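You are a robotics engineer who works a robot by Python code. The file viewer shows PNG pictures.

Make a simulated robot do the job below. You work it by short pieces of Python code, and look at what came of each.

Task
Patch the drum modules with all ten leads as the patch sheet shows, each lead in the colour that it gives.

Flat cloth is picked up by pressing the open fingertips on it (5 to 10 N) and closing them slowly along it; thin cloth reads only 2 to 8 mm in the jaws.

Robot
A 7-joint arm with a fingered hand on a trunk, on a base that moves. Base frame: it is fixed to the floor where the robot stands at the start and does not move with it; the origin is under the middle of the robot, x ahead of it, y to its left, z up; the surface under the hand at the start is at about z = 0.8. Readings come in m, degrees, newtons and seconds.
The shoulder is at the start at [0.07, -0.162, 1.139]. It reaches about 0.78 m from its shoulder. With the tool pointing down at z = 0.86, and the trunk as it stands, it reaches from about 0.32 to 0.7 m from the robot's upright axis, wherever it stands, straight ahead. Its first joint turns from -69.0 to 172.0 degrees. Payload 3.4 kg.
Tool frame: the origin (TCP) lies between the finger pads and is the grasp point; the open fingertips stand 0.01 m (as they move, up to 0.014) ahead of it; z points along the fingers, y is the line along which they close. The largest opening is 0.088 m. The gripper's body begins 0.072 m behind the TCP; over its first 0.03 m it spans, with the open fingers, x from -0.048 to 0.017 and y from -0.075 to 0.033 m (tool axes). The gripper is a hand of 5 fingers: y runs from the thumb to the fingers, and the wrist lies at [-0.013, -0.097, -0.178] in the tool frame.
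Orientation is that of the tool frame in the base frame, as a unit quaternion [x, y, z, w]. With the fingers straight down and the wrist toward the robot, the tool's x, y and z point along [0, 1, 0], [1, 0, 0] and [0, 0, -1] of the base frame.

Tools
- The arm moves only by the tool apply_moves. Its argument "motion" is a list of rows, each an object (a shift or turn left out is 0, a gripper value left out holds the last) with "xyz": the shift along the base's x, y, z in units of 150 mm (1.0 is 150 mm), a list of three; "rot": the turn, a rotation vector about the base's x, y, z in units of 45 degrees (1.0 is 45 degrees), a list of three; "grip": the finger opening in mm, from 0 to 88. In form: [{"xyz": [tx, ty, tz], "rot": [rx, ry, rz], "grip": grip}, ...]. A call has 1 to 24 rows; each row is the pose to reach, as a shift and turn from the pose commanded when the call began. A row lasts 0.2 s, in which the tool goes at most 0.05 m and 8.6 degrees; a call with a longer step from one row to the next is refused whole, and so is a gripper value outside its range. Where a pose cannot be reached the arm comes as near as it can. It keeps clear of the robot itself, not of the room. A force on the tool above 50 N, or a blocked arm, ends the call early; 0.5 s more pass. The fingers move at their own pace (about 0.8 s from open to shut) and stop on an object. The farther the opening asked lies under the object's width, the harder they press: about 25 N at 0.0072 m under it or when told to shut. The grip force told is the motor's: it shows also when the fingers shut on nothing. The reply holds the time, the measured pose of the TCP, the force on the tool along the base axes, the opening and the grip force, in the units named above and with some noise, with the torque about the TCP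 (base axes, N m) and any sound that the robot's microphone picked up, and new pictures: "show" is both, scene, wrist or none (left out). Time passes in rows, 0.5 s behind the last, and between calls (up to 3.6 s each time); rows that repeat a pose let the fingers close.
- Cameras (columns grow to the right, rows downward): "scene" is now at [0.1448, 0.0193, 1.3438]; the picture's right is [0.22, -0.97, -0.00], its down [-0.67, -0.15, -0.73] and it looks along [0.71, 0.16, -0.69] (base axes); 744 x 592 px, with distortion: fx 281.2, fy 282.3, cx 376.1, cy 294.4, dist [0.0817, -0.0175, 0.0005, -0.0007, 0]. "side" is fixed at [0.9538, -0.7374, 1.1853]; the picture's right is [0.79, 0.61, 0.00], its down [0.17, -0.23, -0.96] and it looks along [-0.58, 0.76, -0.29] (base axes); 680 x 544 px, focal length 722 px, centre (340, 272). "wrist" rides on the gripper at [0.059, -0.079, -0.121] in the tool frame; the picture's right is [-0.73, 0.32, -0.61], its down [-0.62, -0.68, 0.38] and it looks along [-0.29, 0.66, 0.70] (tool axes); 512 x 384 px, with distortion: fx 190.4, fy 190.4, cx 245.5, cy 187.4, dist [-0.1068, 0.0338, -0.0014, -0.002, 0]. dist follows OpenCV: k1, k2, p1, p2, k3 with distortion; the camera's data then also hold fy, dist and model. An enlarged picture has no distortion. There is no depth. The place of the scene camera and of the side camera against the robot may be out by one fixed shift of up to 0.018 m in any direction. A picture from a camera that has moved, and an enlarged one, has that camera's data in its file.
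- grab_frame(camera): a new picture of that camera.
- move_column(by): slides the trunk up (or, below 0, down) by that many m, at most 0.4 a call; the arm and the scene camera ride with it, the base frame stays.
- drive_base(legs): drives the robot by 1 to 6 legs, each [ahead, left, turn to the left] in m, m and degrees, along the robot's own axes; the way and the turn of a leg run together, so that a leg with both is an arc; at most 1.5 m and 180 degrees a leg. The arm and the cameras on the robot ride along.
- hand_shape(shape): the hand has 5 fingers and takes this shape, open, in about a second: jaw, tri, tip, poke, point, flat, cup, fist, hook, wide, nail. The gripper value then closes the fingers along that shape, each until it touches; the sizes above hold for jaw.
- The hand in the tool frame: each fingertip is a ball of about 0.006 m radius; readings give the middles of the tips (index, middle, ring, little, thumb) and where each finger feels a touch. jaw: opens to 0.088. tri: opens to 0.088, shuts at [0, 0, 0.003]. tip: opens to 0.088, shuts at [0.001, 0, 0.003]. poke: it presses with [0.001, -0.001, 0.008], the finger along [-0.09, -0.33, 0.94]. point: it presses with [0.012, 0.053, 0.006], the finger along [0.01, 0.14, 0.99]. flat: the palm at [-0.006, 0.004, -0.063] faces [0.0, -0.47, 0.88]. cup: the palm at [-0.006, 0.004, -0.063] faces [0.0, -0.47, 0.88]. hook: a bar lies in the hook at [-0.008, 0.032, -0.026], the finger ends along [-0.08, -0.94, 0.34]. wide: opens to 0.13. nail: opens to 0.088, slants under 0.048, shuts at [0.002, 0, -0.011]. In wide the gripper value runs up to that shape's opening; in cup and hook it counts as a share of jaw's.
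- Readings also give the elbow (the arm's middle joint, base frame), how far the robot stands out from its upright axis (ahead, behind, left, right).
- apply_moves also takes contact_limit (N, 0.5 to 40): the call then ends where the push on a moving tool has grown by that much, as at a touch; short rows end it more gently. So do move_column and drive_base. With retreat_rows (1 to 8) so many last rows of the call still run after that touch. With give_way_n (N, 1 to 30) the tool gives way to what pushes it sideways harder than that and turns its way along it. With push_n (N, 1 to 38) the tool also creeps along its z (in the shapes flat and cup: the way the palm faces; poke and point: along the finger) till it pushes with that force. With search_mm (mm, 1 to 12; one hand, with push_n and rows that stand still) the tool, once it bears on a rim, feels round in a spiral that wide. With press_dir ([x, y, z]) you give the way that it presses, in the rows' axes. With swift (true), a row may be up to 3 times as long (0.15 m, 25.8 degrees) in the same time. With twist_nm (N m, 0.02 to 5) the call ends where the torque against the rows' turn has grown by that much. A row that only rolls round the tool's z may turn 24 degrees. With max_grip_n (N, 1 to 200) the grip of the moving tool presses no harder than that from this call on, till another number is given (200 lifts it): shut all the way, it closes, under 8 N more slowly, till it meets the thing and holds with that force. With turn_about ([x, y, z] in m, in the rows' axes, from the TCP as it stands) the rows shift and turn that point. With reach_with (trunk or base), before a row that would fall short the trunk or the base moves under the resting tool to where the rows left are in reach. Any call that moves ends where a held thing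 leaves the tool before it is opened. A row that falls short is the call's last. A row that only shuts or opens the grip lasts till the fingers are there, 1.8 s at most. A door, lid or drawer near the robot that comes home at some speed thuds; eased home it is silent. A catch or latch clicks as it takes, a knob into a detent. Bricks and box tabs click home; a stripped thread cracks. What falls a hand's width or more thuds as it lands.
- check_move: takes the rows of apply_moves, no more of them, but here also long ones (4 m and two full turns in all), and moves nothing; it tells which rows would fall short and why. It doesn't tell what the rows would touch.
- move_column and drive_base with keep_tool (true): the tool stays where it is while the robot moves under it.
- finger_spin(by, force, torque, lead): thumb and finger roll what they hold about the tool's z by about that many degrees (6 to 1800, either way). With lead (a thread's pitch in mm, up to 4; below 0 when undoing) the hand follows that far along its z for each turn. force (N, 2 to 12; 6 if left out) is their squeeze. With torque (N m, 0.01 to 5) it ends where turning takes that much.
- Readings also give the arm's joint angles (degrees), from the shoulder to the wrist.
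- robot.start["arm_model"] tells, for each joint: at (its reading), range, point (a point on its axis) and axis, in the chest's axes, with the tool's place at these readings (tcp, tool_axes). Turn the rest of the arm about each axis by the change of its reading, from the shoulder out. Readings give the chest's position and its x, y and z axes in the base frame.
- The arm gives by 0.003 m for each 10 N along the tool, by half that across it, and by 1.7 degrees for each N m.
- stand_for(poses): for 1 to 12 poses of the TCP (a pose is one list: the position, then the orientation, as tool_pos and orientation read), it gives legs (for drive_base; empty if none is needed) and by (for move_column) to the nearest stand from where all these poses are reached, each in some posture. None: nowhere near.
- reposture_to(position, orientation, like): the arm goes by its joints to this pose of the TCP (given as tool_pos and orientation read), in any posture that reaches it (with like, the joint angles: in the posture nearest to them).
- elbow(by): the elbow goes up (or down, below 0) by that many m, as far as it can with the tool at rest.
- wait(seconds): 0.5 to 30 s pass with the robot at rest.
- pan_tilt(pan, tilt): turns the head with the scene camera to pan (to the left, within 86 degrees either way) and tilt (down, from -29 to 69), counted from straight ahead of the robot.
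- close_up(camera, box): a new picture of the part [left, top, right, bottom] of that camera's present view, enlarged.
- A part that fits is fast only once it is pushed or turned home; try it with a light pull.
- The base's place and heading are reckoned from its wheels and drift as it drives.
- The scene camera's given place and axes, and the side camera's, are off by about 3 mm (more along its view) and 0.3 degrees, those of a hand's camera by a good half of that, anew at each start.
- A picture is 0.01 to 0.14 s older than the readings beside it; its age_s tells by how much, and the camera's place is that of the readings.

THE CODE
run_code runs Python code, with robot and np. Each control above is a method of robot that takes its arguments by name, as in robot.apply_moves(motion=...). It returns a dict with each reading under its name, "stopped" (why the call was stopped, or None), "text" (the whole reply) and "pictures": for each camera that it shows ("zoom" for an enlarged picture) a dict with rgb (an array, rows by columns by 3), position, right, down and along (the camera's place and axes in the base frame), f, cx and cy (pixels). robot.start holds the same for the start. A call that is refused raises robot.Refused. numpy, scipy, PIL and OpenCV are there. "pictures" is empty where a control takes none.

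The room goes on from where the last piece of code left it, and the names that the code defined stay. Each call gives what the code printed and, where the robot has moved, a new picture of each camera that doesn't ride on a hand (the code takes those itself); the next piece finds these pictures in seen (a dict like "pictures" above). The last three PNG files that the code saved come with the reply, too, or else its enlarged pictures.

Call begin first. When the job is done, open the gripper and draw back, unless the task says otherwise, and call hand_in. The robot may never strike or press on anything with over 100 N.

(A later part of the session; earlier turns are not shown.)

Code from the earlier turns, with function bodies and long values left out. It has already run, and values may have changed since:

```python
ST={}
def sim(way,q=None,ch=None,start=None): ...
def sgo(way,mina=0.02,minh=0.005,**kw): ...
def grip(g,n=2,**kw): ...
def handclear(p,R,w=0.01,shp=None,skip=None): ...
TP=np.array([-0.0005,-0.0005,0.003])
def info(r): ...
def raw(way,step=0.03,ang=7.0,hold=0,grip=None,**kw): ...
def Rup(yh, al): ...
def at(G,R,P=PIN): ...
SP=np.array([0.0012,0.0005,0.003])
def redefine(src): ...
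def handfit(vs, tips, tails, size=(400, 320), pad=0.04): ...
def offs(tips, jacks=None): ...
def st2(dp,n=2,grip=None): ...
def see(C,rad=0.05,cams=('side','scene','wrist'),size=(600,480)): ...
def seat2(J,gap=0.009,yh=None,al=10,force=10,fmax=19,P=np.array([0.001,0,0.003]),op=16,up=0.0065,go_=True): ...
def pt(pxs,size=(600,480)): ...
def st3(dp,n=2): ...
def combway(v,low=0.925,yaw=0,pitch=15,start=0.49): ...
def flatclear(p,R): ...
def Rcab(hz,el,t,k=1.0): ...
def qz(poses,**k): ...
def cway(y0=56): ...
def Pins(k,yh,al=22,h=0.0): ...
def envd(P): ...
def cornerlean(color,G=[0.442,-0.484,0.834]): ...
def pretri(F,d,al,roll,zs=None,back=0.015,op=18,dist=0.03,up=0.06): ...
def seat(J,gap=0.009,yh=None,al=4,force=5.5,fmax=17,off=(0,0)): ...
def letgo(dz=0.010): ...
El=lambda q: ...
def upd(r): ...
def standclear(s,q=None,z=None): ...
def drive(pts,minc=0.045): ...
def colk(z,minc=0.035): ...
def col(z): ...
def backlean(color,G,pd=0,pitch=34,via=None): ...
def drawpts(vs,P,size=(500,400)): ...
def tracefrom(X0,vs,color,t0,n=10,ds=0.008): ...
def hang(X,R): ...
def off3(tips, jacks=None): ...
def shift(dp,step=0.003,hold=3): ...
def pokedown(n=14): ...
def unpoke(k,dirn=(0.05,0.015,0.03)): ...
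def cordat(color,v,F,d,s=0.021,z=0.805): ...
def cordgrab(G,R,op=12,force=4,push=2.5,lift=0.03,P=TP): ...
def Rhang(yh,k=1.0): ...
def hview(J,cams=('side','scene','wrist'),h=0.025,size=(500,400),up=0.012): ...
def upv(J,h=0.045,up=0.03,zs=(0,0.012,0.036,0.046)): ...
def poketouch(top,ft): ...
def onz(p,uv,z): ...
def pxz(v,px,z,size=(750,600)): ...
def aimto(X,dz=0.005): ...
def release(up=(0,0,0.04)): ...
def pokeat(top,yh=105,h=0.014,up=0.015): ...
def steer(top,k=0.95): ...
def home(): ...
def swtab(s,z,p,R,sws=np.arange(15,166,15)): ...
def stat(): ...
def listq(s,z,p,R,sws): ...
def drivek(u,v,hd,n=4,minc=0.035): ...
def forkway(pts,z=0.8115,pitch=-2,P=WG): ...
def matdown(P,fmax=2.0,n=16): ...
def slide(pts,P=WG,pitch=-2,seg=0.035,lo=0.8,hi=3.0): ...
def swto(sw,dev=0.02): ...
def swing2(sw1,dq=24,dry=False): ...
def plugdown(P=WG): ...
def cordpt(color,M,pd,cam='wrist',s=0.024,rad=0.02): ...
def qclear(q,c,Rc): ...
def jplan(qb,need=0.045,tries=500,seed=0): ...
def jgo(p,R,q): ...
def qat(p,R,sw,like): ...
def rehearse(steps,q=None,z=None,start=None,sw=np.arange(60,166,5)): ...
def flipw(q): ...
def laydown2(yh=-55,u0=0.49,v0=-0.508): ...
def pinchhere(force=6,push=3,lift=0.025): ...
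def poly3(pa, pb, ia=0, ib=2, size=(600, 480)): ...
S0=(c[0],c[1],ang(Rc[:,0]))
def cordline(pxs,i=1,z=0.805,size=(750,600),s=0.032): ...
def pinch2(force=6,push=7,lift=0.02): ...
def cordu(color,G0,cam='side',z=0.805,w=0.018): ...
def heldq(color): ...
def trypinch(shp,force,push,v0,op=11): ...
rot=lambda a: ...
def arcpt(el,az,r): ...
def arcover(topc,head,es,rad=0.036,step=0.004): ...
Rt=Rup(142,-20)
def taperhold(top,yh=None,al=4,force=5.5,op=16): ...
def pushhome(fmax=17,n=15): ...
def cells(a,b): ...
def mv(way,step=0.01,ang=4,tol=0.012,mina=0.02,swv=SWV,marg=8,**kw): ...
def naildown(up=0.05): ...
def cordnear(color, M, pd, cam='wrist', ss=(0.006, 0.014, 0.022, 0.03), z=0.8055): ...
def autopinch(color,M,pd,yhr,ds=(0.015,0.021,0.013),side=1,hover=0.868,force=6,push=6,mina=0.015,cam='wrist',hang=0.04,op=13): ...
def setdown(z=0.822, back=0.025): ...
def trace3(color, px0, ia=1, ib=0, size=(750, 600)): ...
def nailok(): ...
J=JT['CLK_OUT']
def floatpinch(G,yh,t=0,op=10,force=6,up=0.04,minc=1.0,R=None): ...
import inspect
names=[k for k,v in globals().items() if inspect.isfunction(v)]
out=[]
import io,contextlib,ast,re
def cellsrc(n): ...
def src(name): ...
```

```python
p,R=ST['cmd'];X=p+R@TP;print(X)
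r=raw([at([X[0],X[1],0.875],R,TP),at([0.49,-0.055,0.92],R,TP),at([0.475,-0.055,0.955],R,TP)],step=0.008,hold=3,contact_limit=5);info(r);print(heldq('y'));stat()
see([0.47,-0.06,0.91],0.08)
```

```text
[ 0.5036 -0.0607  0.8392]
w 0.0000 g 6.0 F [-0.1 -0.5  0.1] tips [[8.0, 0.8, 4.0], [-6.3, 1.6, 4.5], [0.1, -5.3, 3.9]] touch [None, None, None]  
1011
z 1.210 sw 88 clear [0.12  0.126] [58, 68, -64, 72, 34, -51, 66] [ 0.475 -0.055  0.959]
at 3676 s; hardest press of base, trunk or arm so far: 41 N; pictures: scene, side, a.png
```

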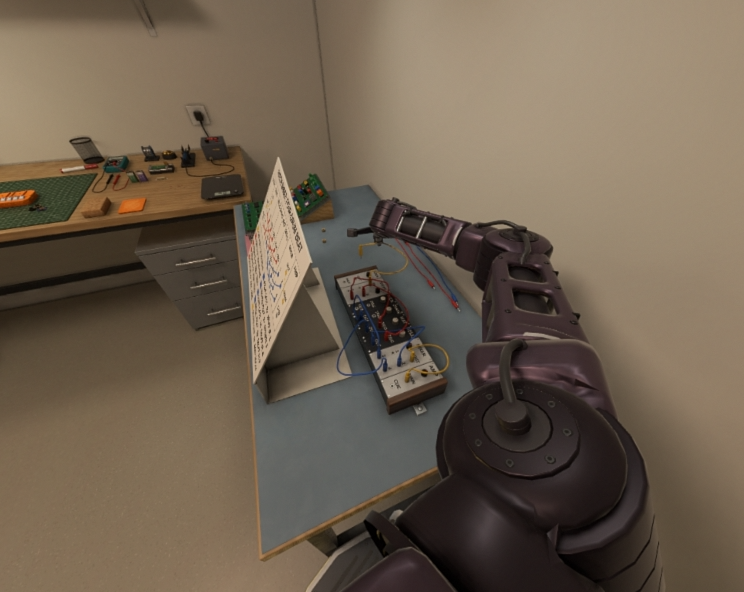

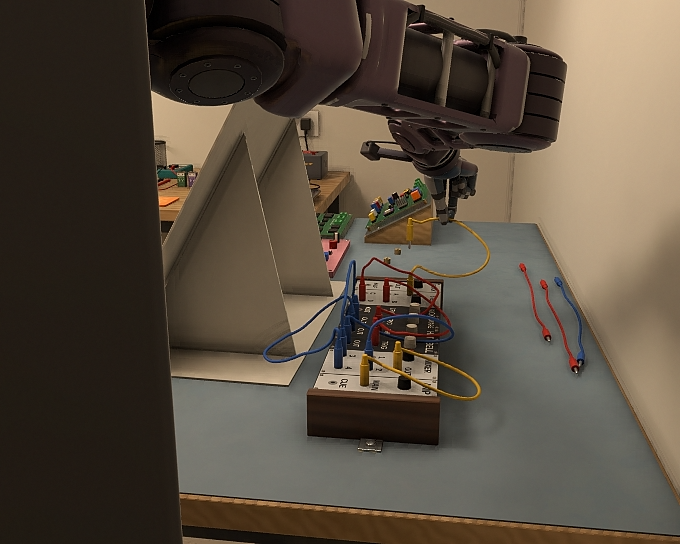

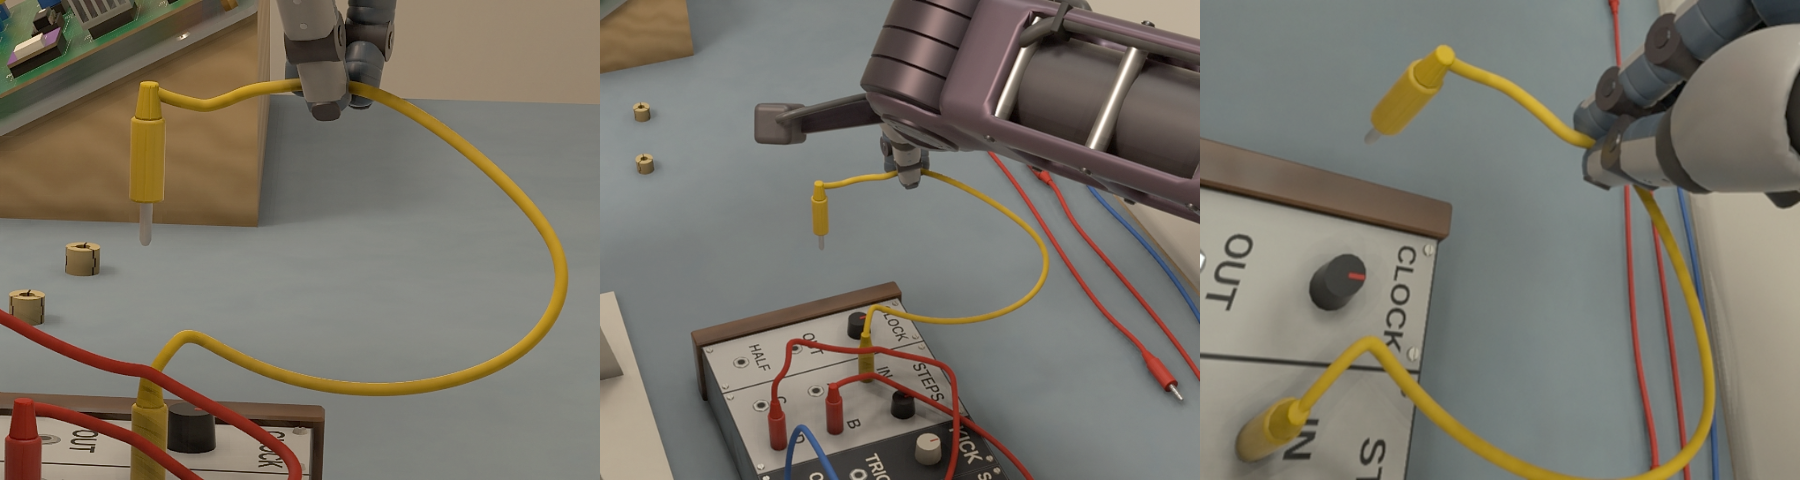

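```python
X,e=pt([(146,244),(821,249),(1368,142)]);Tq,e2=pt([(149,84),(819,182),(1444,48)]);print(X,e,Tq,e2)
p,R=ST['cmd'];G=p+R@TP;print(G,X-G)
R2=Rup(88,0)
way=[at([0.45,-0.055,0.955],Rt(80,8),TP),at([0.415,-0.055,0.953],R2,TP),at([0.385,-0.055,0.950],R2,TP)]
print(sim(way));r=mv(way,step=0.01,hold=2);stat();print(heldq('y'))
see([0.40,-0.06,0.91],0.08)
```

```text
[ 0.4256 -0.0427  0.9027] [0.5 0.4 0.4] [ 0.4255 -0.0411  0.9494] [0. 1. 1.]
[ 0.475 -0.055  0.955] [-0.0494  0.0123 -0.0523]
{'q': array([ 67.,  58., -66.,  59.,  59., -55.,  33.]), 'arm': 0.084, 'hand': 0.068, 'marg': 26, 'err': 0.0, 'jump': 11, 'sw': 81}
z 1.210 sw 79 clear [0.081 0.065] [66, 58, -64, 60, 57, -56, 33] [ 0.385 -0.054  0.953]
1441
at 3679 s; hardest press of base, trunk or arm so far: 41 N; pictures: scene, side, a.png
```

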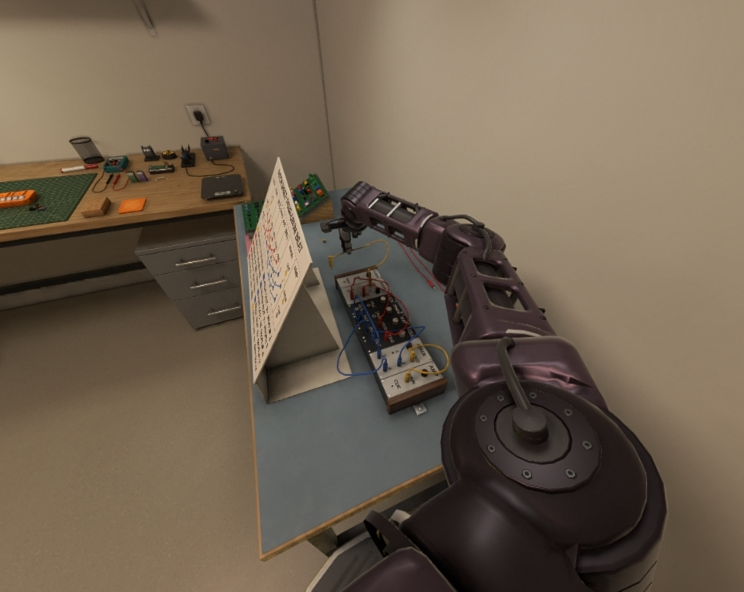

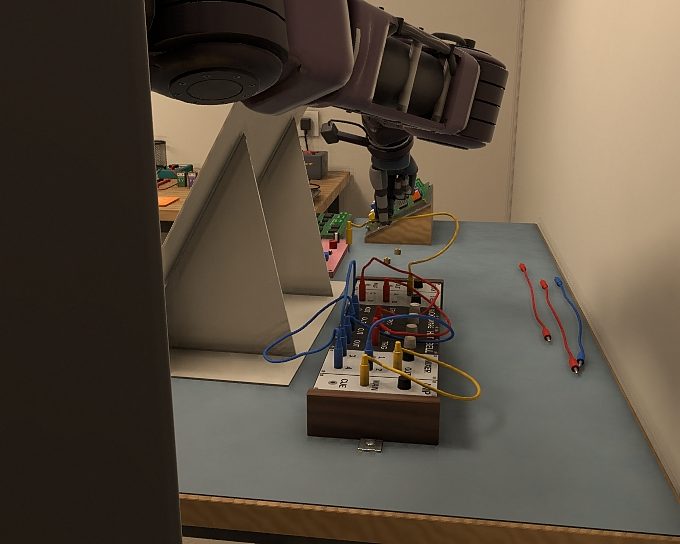

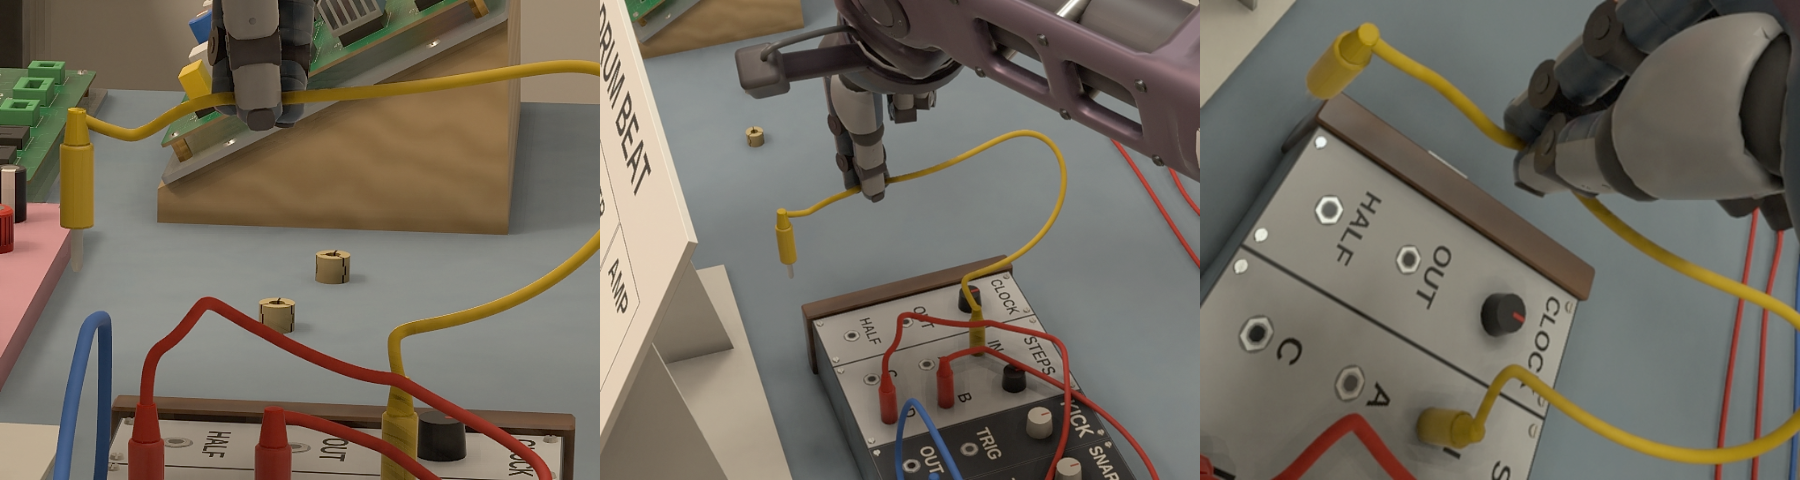

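```python
X,e=pt([(77,271),(791,278),None]);Tq,e2=pt([(78,110),(783,210),(1368,26)]);print(X,e,Tq,e2)
p,R=ST['cmd'];G=p+R@TP;off=np.r_[Tq[:2]-G[:2],X[2]-G[2]];print(off)
G1=J+[0,0,0.016]-off
r=mv([at([G1[0]-0.02,G1[1],0.935],R,TP),at(G1,R,TP)],step=0.008,hold=6,contact_limit=4);stat()
hview(J,h=0.04,up=0.028)
```

```text
[ 0.3351 -0.0541  0.8965] [0. 0.] [ 0.3343 -0.0536  0.944 ] [0.8 1.7 2.5]
[-0.0507  0.0014 -0.0535]
z 1.210 sw 83 clear [0.148 0.114] [60, 62, -62, 55, 64, -48, 23] [ 0.451 -0.061  0.923]
side [246 367] scene [259 331] wrist [199 248]
at 3683 s; hardest press of base, trunk or arm so far: 41 N; pictures: scene, side, a.png
```

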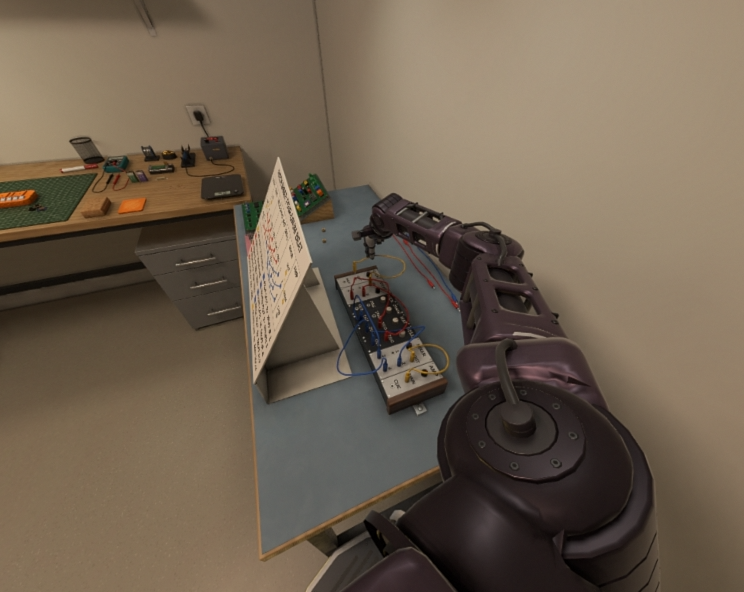

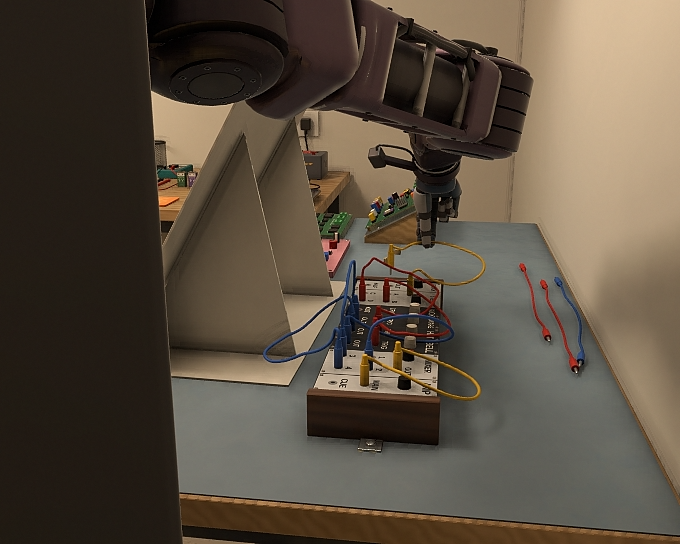

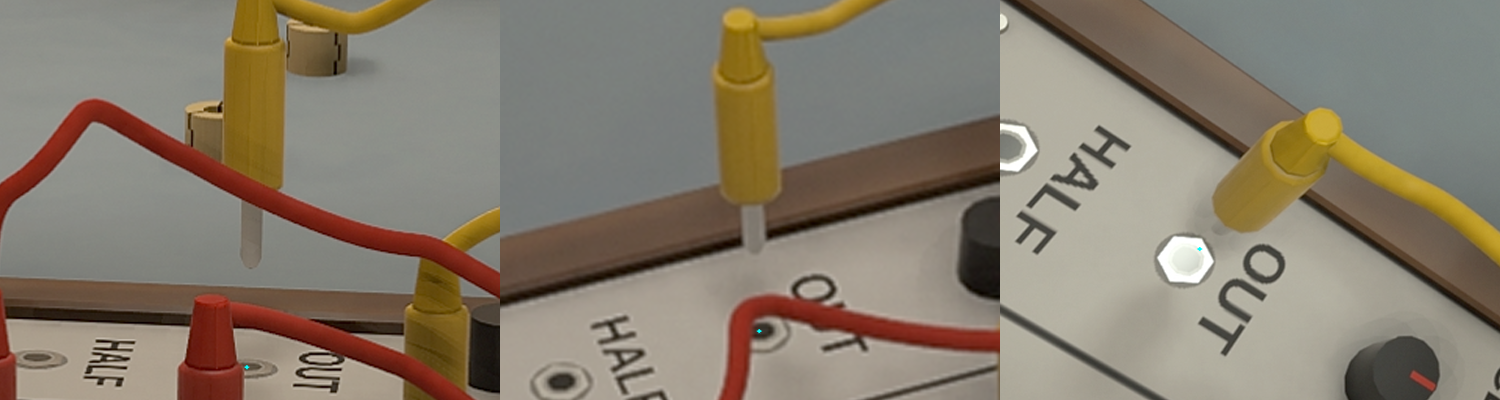

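```python
d=off3([(251,268),(255,254),(212,234)],[(249,367),(263,331),(186,259)])
shift([-d[0],-d[1],0],step=0.003,hold=1);shift([0,0,0.002-d[2]],step=0.002,hold=6);hview(J,h=0.016,up=0.008)
```

```text
tip - jack [-0.2 -0.5 16.9] [0.2 0.4 0.3]
side [247 319] scene [256 293] wrist [212 237]
at 3686 s; hardest press of base, trunk or arm so far: 41 N; pictures: scene, side, a.png
```

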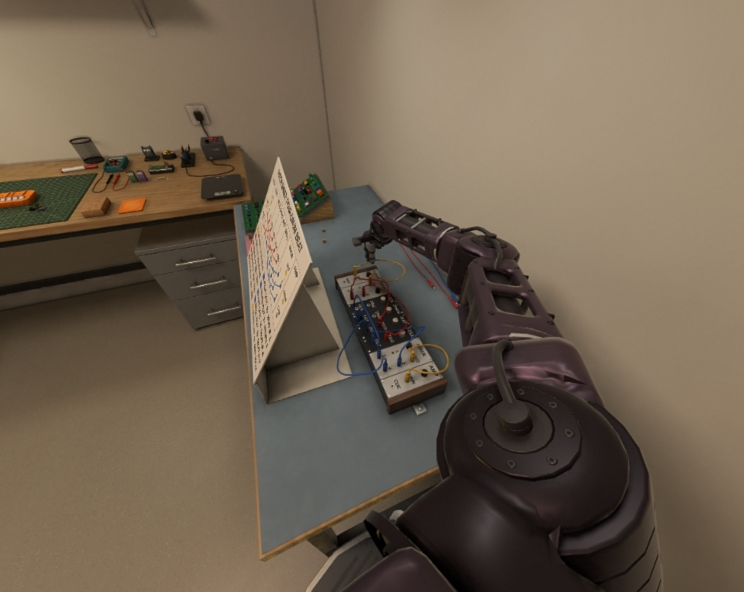

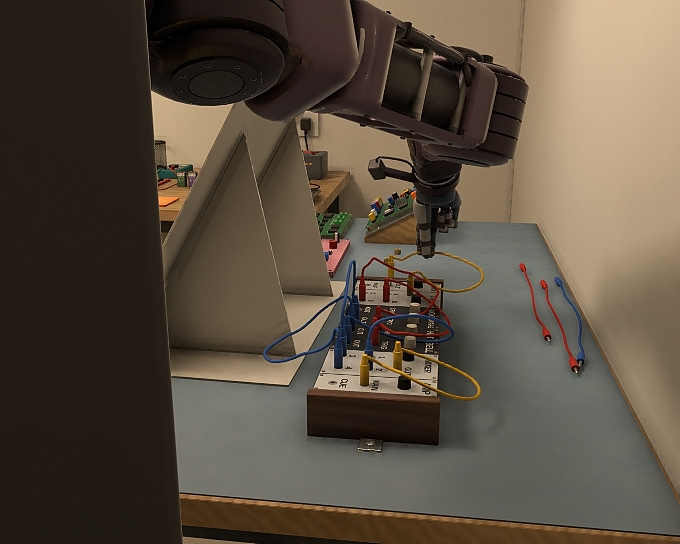

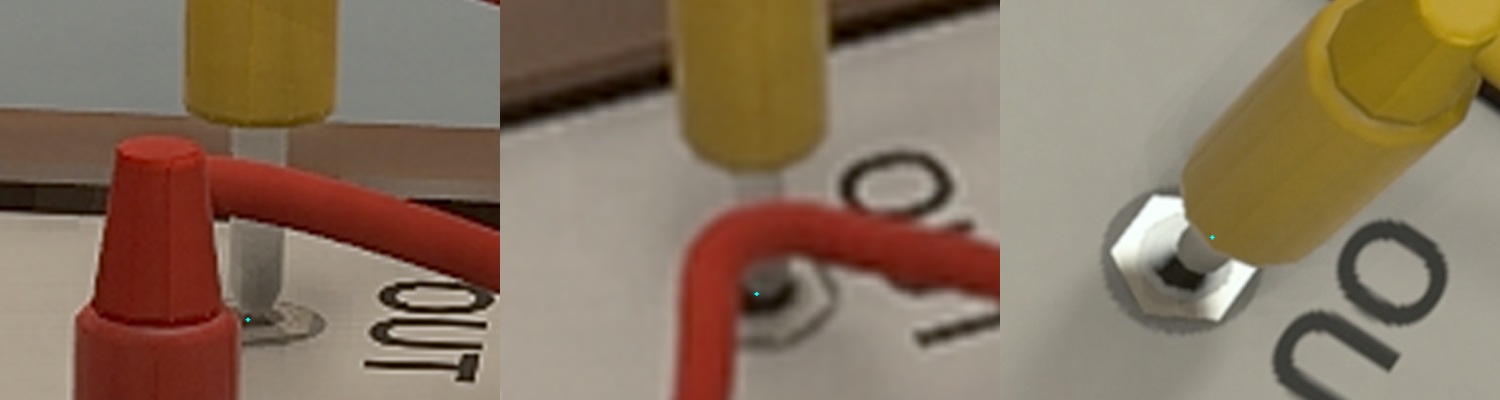

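```python
d=off3([(256,315),(266,285),(190,262)],[(254,319),(267,293),(180,265)])
p,R=ST['cmd'];r=raw([(p+[0,0,-0.006],R)],step=0.002,hold=3);info(r);upv(J,h=0.04,up=0.028)
```

```text
tip - jack [0.2 0.5 0.2] [0.1 0.1 0.2]
w 0.0000 g 6.4 F [ 0.5 -0.7  0.5] tips [[7.7, -1.1, 2.3], [-6.3, 1.6, 4.5], [-0.9, -6.3, 4.3]] touch [None, None, None]  
side [246 367] scene [259 331] wrist [195 253]
at 3688 s; hardest press of base, trunk or arm so far: 41 N; pictures: scene, side, a.png
```

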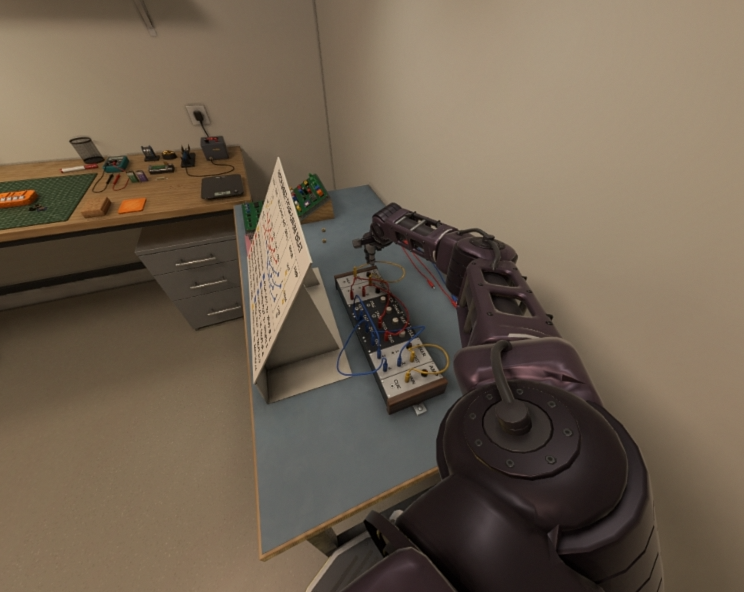

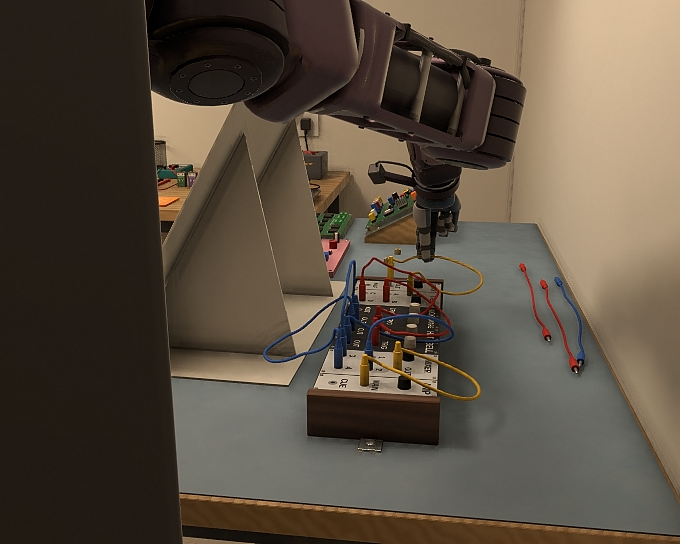

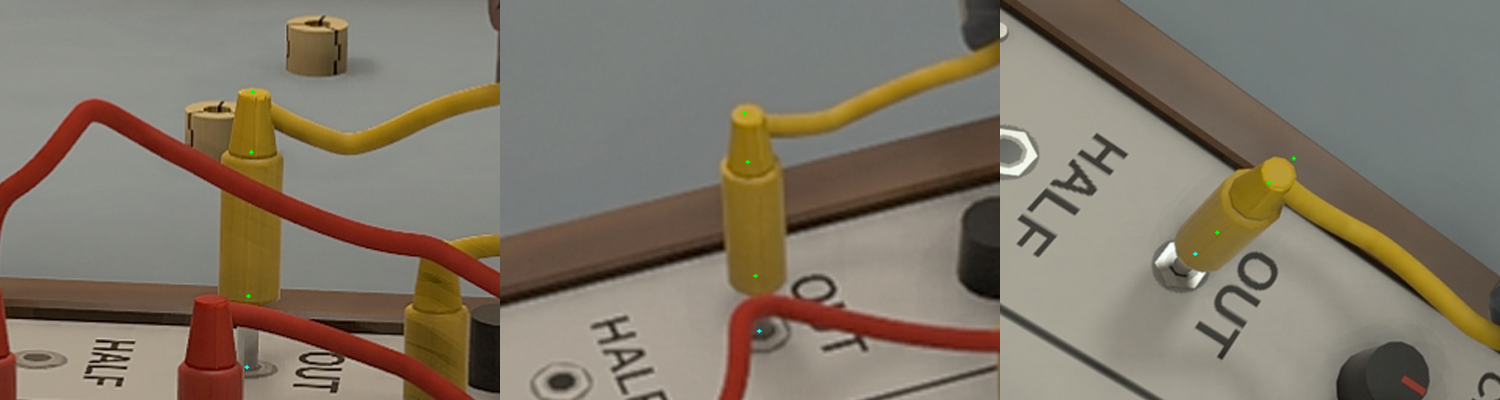

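```python
p,R=ST['cmd'];r=raw([(p+[-0.001,0,-0.006],R)],step=0.002,hold=2)
for w in (3.2,6.4,10): r=grip(w,2)
upv(J,h=0.05,up=0.03)
```

```text
side [247 343] scene [258 312] wrist [201 247]
at 3692 s; hardest press of base, trunk or arm so far: 41 N; pictures: scene, side, a.png
```

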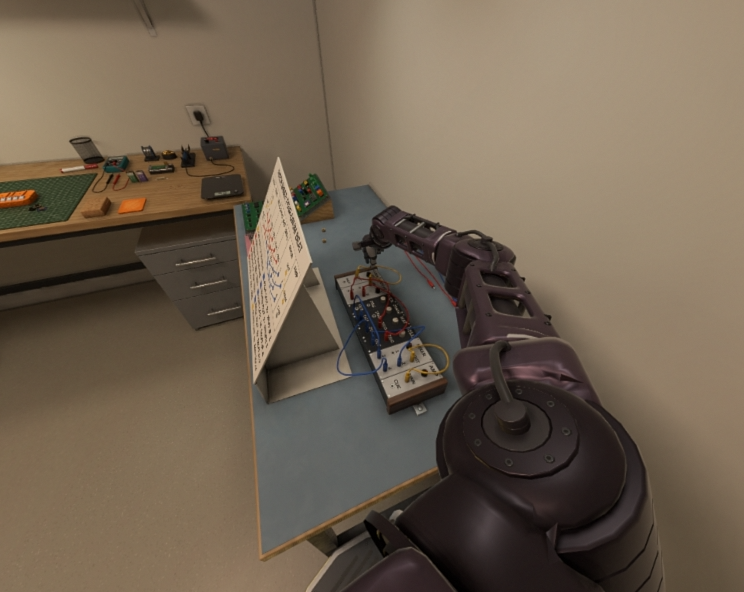

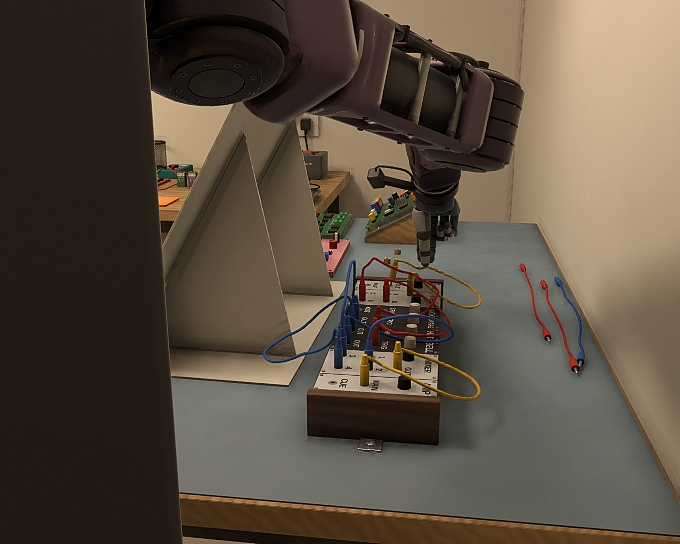

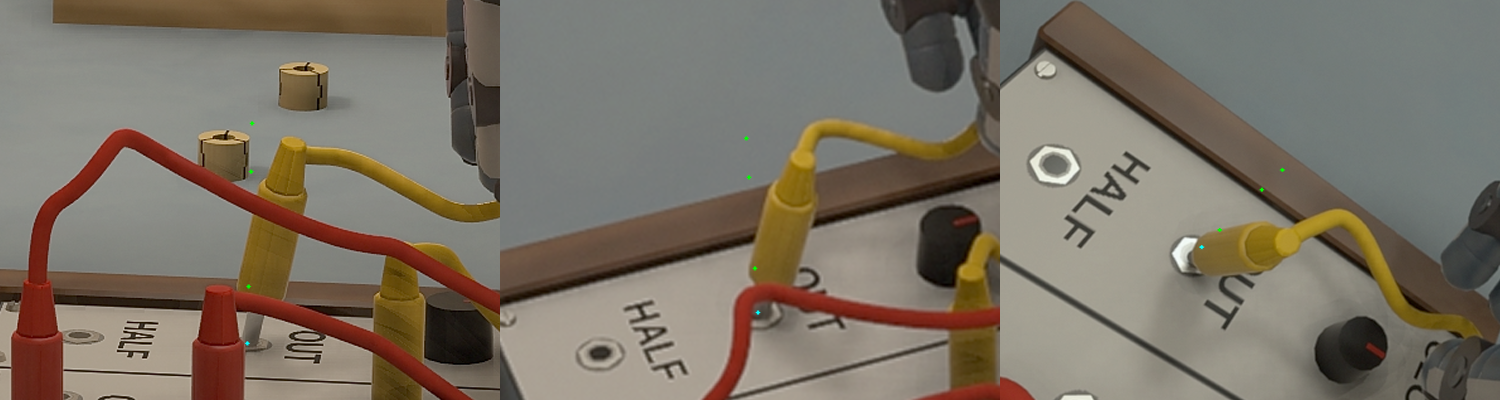

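```python
top=off3([(293,142),(302,159),(287,243)],[(249,343),(261,312),(190,255)])
p,R=ST['cmd'];r=raw([(p+[0,0,0.035],R)],step=0.005,hold=1,contact_limit=3)
print(cellsrc(596),cellsrc(597),cellsrc(598),cellsrc(599),SP)
for yh in (80,95,110,125):
    R_=Rup(yh,4);G=J+np.r_[top[:2]*0.92,0.0428];print(yh,handclear(G-R_@SP,R_,0.019,'tri'),sim([(G+[0,0,0.03]-R_@SP,R_),(G-R_@SP,R_)]))
upv(J,h=0.05,up=0.03)
```

```text
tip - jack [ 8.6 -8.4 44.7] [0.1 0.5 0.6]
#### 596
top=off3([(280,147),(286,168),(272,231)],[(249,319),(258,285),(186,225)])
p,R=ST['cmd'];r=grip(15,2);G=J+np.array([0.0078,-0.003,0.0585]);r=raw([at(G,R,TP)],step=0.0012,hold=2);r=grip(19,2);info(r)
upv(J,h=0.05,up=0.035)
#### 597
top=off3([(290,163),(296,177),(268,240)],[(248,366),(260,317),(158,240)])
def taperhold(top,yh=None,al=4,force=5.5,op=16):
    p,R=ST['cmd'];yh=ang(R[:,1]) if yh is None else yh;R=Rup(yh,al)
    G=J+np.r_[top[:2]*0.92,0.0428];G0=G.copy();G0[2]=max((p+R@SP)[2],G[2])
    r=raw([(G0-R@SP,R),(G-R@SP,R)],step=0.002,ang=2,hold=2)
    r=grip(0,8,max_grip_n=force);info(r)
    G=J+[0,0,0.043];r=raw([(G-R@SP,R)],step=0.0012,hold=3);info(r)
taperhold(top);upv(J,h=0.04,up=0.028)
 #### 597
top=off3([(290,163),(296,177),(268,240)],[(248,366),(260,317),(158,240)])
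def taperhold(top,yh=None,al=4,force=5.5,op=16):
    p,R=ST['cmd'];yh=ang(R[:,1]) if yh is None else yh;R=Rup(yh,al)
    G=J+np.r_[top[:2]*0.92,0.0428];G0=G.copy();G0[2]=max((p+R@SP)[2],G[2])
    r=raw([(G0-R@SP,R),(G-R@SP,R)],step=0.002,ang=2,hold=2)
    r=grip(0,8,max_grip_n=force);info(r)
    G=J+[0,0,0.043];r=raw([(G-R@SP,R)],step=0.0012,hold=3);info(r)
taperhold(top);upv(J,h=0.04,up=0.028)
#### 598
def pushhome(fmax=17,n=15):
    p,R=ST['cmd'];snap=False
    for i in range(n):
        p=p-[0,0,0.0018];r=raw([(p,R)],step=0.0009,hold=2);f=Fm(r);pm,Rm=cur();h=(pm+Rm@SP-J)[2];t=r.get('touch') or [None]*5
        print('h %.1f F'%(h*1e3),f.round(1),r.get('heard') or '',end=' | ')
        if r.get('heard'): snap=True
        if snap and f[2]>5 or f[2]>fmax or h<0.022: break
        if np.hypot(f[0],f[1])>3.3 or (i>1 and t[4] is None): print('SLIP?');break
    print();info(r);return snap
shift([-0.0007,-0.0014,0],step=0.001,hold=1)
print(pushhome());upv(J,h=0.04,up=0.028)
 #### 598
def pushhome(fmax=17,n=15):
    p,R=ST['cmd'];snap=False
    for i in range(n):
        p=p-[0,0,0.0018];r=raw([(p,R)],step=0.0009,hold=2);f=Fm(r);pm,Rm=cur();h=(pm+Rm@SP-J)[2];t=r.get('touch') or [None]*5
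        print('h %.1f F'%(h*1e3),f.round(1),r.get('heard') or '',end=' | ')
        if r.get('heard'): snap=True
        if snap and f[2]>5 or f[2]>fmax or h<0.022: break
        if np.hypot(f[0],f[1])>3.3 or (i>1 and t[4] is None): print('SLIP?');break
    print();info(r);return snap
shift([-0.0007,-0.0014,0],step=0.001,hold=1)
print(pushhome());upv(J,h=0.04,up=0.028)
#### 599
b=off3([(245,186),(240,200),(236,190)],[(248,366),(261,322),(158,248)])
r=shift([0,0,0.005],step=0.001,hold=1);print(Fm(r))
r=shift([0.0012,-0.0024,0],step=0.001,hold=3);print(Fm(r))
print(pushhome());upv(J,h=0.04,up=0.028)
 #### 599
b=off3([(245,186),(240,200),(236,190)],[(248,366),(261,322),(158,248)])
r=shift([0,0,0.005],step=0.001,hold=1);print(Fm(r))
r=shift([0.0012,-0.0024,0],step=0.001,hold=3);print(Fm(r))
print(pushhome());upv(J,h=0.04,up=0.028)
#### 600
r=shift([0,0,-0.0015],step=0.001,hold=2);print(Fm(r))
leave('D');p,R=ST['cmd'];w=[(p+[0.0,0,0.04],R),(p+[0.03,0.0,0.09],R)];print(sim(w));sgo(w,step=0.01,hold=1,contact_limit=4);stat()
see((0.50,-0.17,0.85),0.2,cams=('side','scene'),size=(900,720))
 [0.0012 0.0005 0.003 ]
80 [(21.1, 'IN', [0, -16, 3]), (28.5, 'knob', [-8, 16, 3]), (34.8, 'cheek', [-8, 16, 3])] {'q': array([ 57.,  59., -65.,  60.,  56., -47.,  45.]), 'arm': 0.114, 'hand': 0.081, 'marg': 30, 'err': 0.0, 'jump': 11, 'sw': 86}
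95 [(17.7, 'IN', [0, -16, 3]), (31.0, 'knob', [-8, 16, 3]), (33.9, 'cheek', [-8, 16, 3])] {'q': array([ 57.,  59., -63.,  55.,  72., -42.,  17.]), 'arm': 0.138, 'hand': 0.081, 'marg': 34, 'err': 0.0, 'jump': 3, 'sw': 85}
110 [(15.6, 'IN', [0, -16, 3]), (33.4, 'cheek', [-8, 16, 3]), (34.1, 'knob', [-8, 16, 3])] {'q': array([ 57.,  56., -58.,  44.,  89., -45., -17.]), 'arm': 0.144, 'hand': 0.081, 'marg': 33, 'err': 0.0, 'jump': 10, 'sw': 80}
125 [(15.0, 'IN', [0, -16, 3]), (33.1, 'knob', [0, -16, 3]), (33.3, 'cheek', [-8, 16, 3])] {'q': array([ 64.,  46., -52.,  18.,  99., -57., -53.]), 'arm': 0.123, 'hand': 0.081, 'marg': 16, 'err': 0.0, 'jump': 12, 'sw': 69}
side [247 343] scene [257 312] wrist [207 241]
at 3694 s; hardest press of base, trunk or arm so far: 41 N; pictures: scene, side, a.png
```

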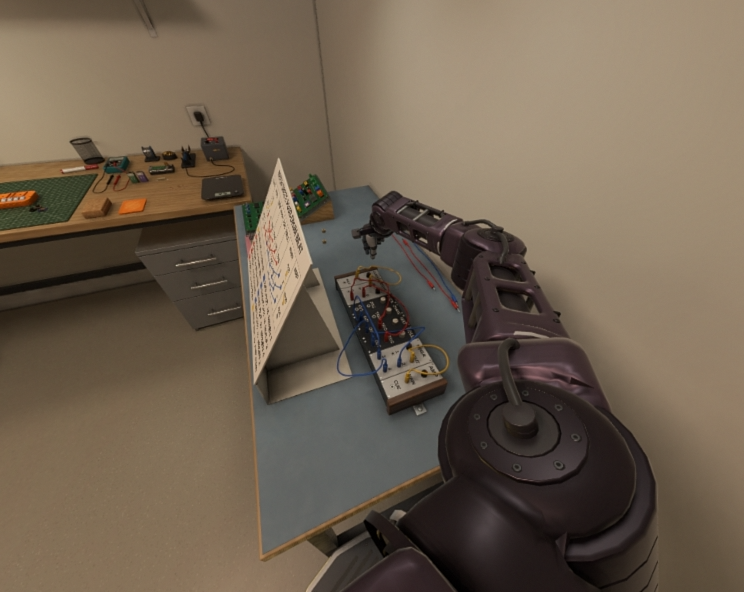

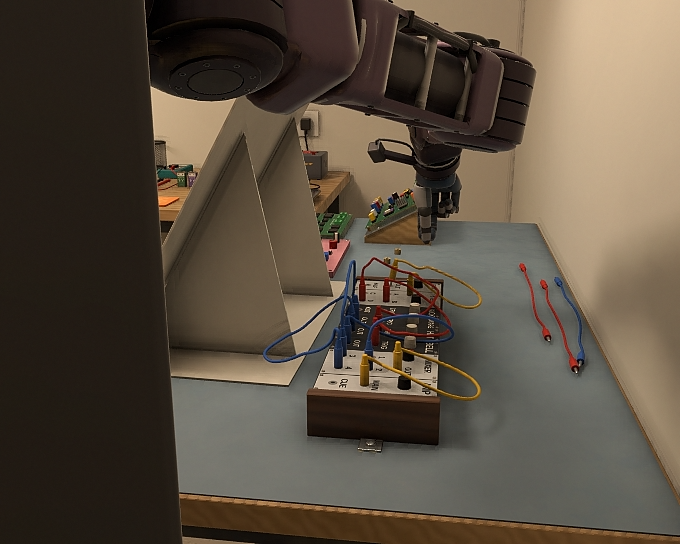

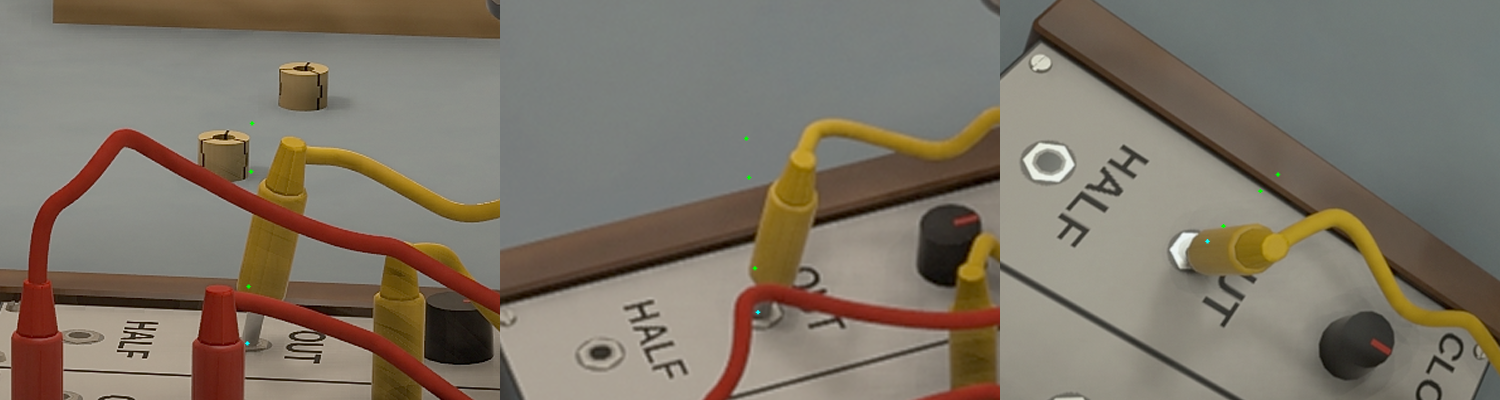

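```python
R_=Rup(128,4);G=J+np.r_[top[:2]*0.92,0.0428]
way=[(G+[0.01,0,0.045]-Rup(108,2)@SP,Rup(108,2)),(G+[0,0,0.04]-R_@SP,R_),(G+[0,0,0.016]-R_@SP,R_)]
print(sim(way+[(G-R_@SP,R_),(J+[0,0,0.043]-R_@SP,R_),(J+[0,0,0.028]-R_@SP,R_)]))
grip(19,2);r=mv(way,step=0.006,ang=4,hold=3,contact_limit=3);stat();info(ST['r']);upv(J,h=0.05,up=0.035)
```

```text
{'q': array([ 65.,  42., -48.,  12.,  97., -59., -60.]), 'arm': 0.103, 'hand': 0.067, 'marg': 10, 'err': 0.0187, 'jump': 15, 'sw': 63}
z 1.213 sw 67 clear [0.131 0.101] [65, 48, -50, 21, 97, -60, -54] [ 0.408 -0.068  0.911]
w 0.0172 g 0.0 F [ 0.1 -0.9 -0.1] tips [[7.2, 15.0, 4.8], [-7.2, 14.7, 4.3], [0.3, -15.7, 3.2]] touch [None, None, None]  
side [246 367] scene [259 330] wrist [175 245]
at 3700 s; hardest press of base, trunk or arm so far: 41 N; pictures: scene, side, a.png
```

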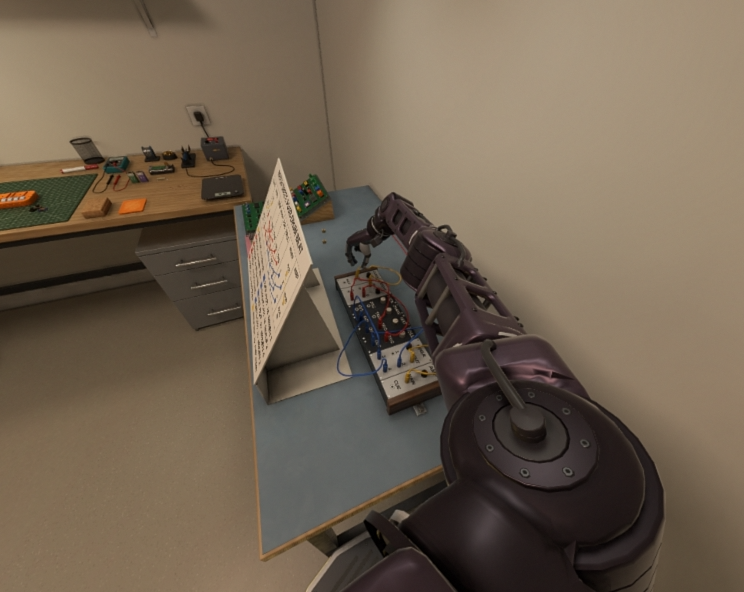

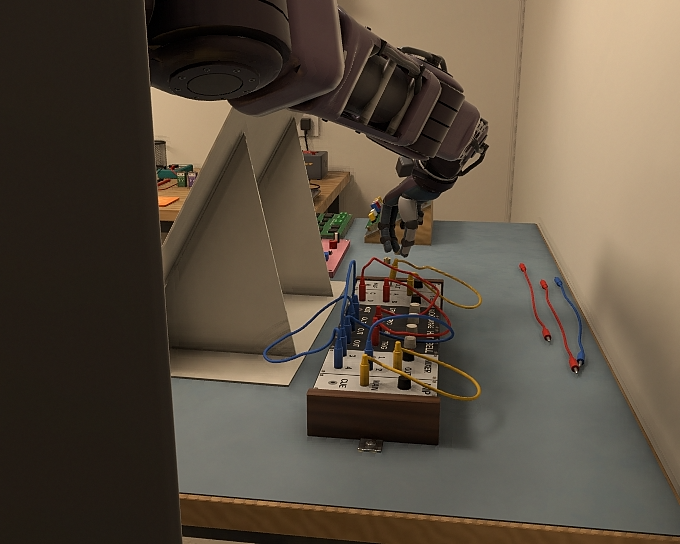

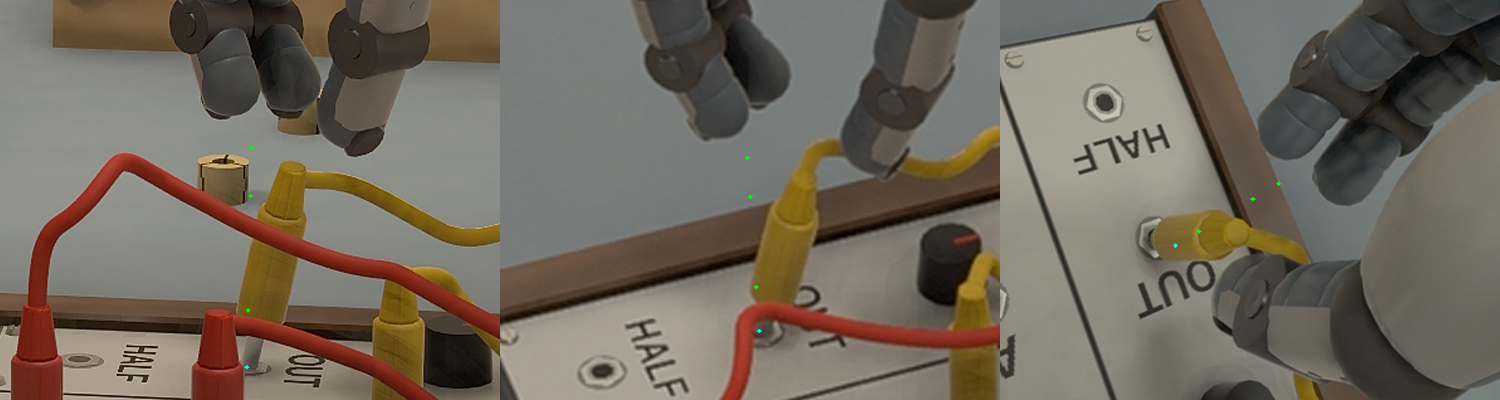

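```python
R_=Rup(128,4);R1=Rup(112,4)
print(sim([(G-R_@SP,R_)]),sim([(G-R_@SP,R_),(J+[0,0,0.043]-R1@SP,R1),(J+[0,0,0.026]-R1@SP,R1)]))
for z in (1.21,1.18,1.16):
    print(z,swtab(S0,z,J+[0,0,0.028]-R_@SP,R_,[50,60,70,80]),'|',swtab(S0,z,J+[0,0,0.06]-R_@SP,R_,[50,60,70,80]))
```

```text
{'q': array([ 69.,  41., -48.,   4.,  97., -61., -65.]), 'arm': 0.09, 'hand': 0.082, 'marg': 2, 'err': 0.0053, 'jump': 17, 'sw': -118} {'q': array([ 170.,   -9.,   13.,    2.,  164.,  -81., -172.]), 'arm': 0.078, 'hand': 0.082, 'marg': 0, 'err': 1.3344, 'jump': 109, 'sw': -147}
1.21   --     --     --     --   |   --     --     --     --  
1.18   --     --     --     --   |   --     --     --     --  
1.16   --     --     --     --   | 127/ 9 128/ 9 129/ 9 129/ 9
at 3700 s; hardest press of base, trunk or arm so far: 41 N; pictures: none, as the robot has not moved
```

```python
for yh in (110,116,122,128):
  for al in (4,-4):
    R_=Rup(yh,al)
    for z in (1.21,1.17,1.14):
        print(yh,al,z,swtab(S0,z,J+[0,0,0.027]-R_@SP,R_,[60,70,80]),'|',swtab(S0,z,J+[0.008,-0.008,0.06]-R_@SP,R_,[60,70,80]))
src('swtab')
```

```text
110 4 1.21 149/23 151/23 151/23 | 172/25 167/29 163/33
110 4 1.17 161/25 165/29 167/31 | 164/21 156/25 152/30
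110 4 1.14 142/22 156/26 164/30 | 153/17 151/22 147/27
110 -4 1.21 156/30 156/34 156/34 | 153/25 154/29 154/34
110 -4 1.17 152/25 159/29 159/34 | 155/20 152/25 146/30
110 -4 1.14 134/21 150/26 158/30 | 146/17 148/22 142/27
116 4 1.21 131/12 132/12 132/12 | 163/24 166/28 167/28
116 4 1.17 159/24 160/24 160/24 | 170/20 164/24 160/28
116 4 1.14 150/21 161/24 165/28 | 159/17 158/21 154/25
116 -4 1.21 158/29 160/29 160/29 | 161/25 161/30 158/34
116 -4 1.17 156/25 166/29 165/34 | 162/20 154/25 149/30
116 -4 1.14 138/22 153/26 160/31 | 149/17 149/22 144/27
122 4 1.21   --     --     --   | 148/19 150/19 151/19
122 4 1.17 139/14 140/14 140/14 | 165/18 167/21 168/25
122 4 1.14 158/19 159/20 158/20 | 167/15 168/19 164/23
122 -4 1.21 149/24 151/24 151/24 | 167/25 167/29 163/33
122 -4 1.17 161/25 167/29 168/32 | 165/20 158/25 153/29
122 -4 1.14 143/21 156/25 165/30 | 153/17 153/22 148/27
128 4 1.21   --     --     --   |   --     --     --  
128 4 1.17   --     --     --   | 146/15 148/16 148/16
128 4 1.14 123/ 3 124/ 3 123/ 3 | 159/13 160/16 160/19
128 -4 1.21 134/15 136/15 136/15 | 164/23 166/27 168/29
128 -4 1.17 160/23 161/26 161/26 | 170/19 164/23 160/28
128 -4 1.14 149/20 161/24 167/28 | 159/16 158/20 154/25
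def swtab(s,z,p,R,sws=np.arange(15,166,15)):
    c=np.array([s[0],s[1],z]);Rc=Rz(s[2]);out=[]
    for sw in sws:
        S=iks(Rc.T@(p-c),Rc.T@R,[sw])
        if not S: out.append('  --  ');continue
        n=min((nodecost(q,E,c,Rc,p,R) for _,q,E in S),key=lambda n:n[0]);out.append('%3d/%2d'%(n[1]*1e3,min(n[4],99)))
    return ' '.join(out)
at 3700 s; hardest press of base, trunk or arm so far: 41 N; pictures: none, as the robot has not moved
```

```python
R_=Rup(124,-1)
sgo([(G+[0,0,0.03]-R_@SP,R_)],step=0.005,ang=3,hold=1,quiet=True);colk(1.175);stat()
print(sim([(G-R_@SP,R_),(J+[0,0,0.043]-R_@SP,R_),(J+[0,0,0.026]-R_@SP,R_)]))
sgo([(G+[0,0,0.014]-R_@SP,R_)],step=0.004,ang=3,hold=3,quiet=True,contact_limit=3);info(ST['r']);upv(J,h=0.04,up=0.035)
```

```text
z 1.172 sw 77 clear [0.155 0.116] [66, 60, -59, 49, 91, -56, -29] [ 0.408 -0.069  0.927]
{'q': array([ 63.,  54., -58.,  38.,  93., -51., -37.]), 'arm': 0.155, 'hand': 0.066, 'marg': 27, 'err': 0.0, 'jump': 4, 'sw': 76}
w 0.0172 g 0.0 F [ 1.5  0.5 -0.4] tips [[7.2, 15.0, 4.8], [-7.2, 14.7, 4.3], [0.3, -15.7, 3.2]] touch [None, None, None]  
side [246 408] scene [261 369] wrist [145 249]
at 3704 s; hardest press of base, trunk or arm so far: 41 N; pictures: scene, side, a.png
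```

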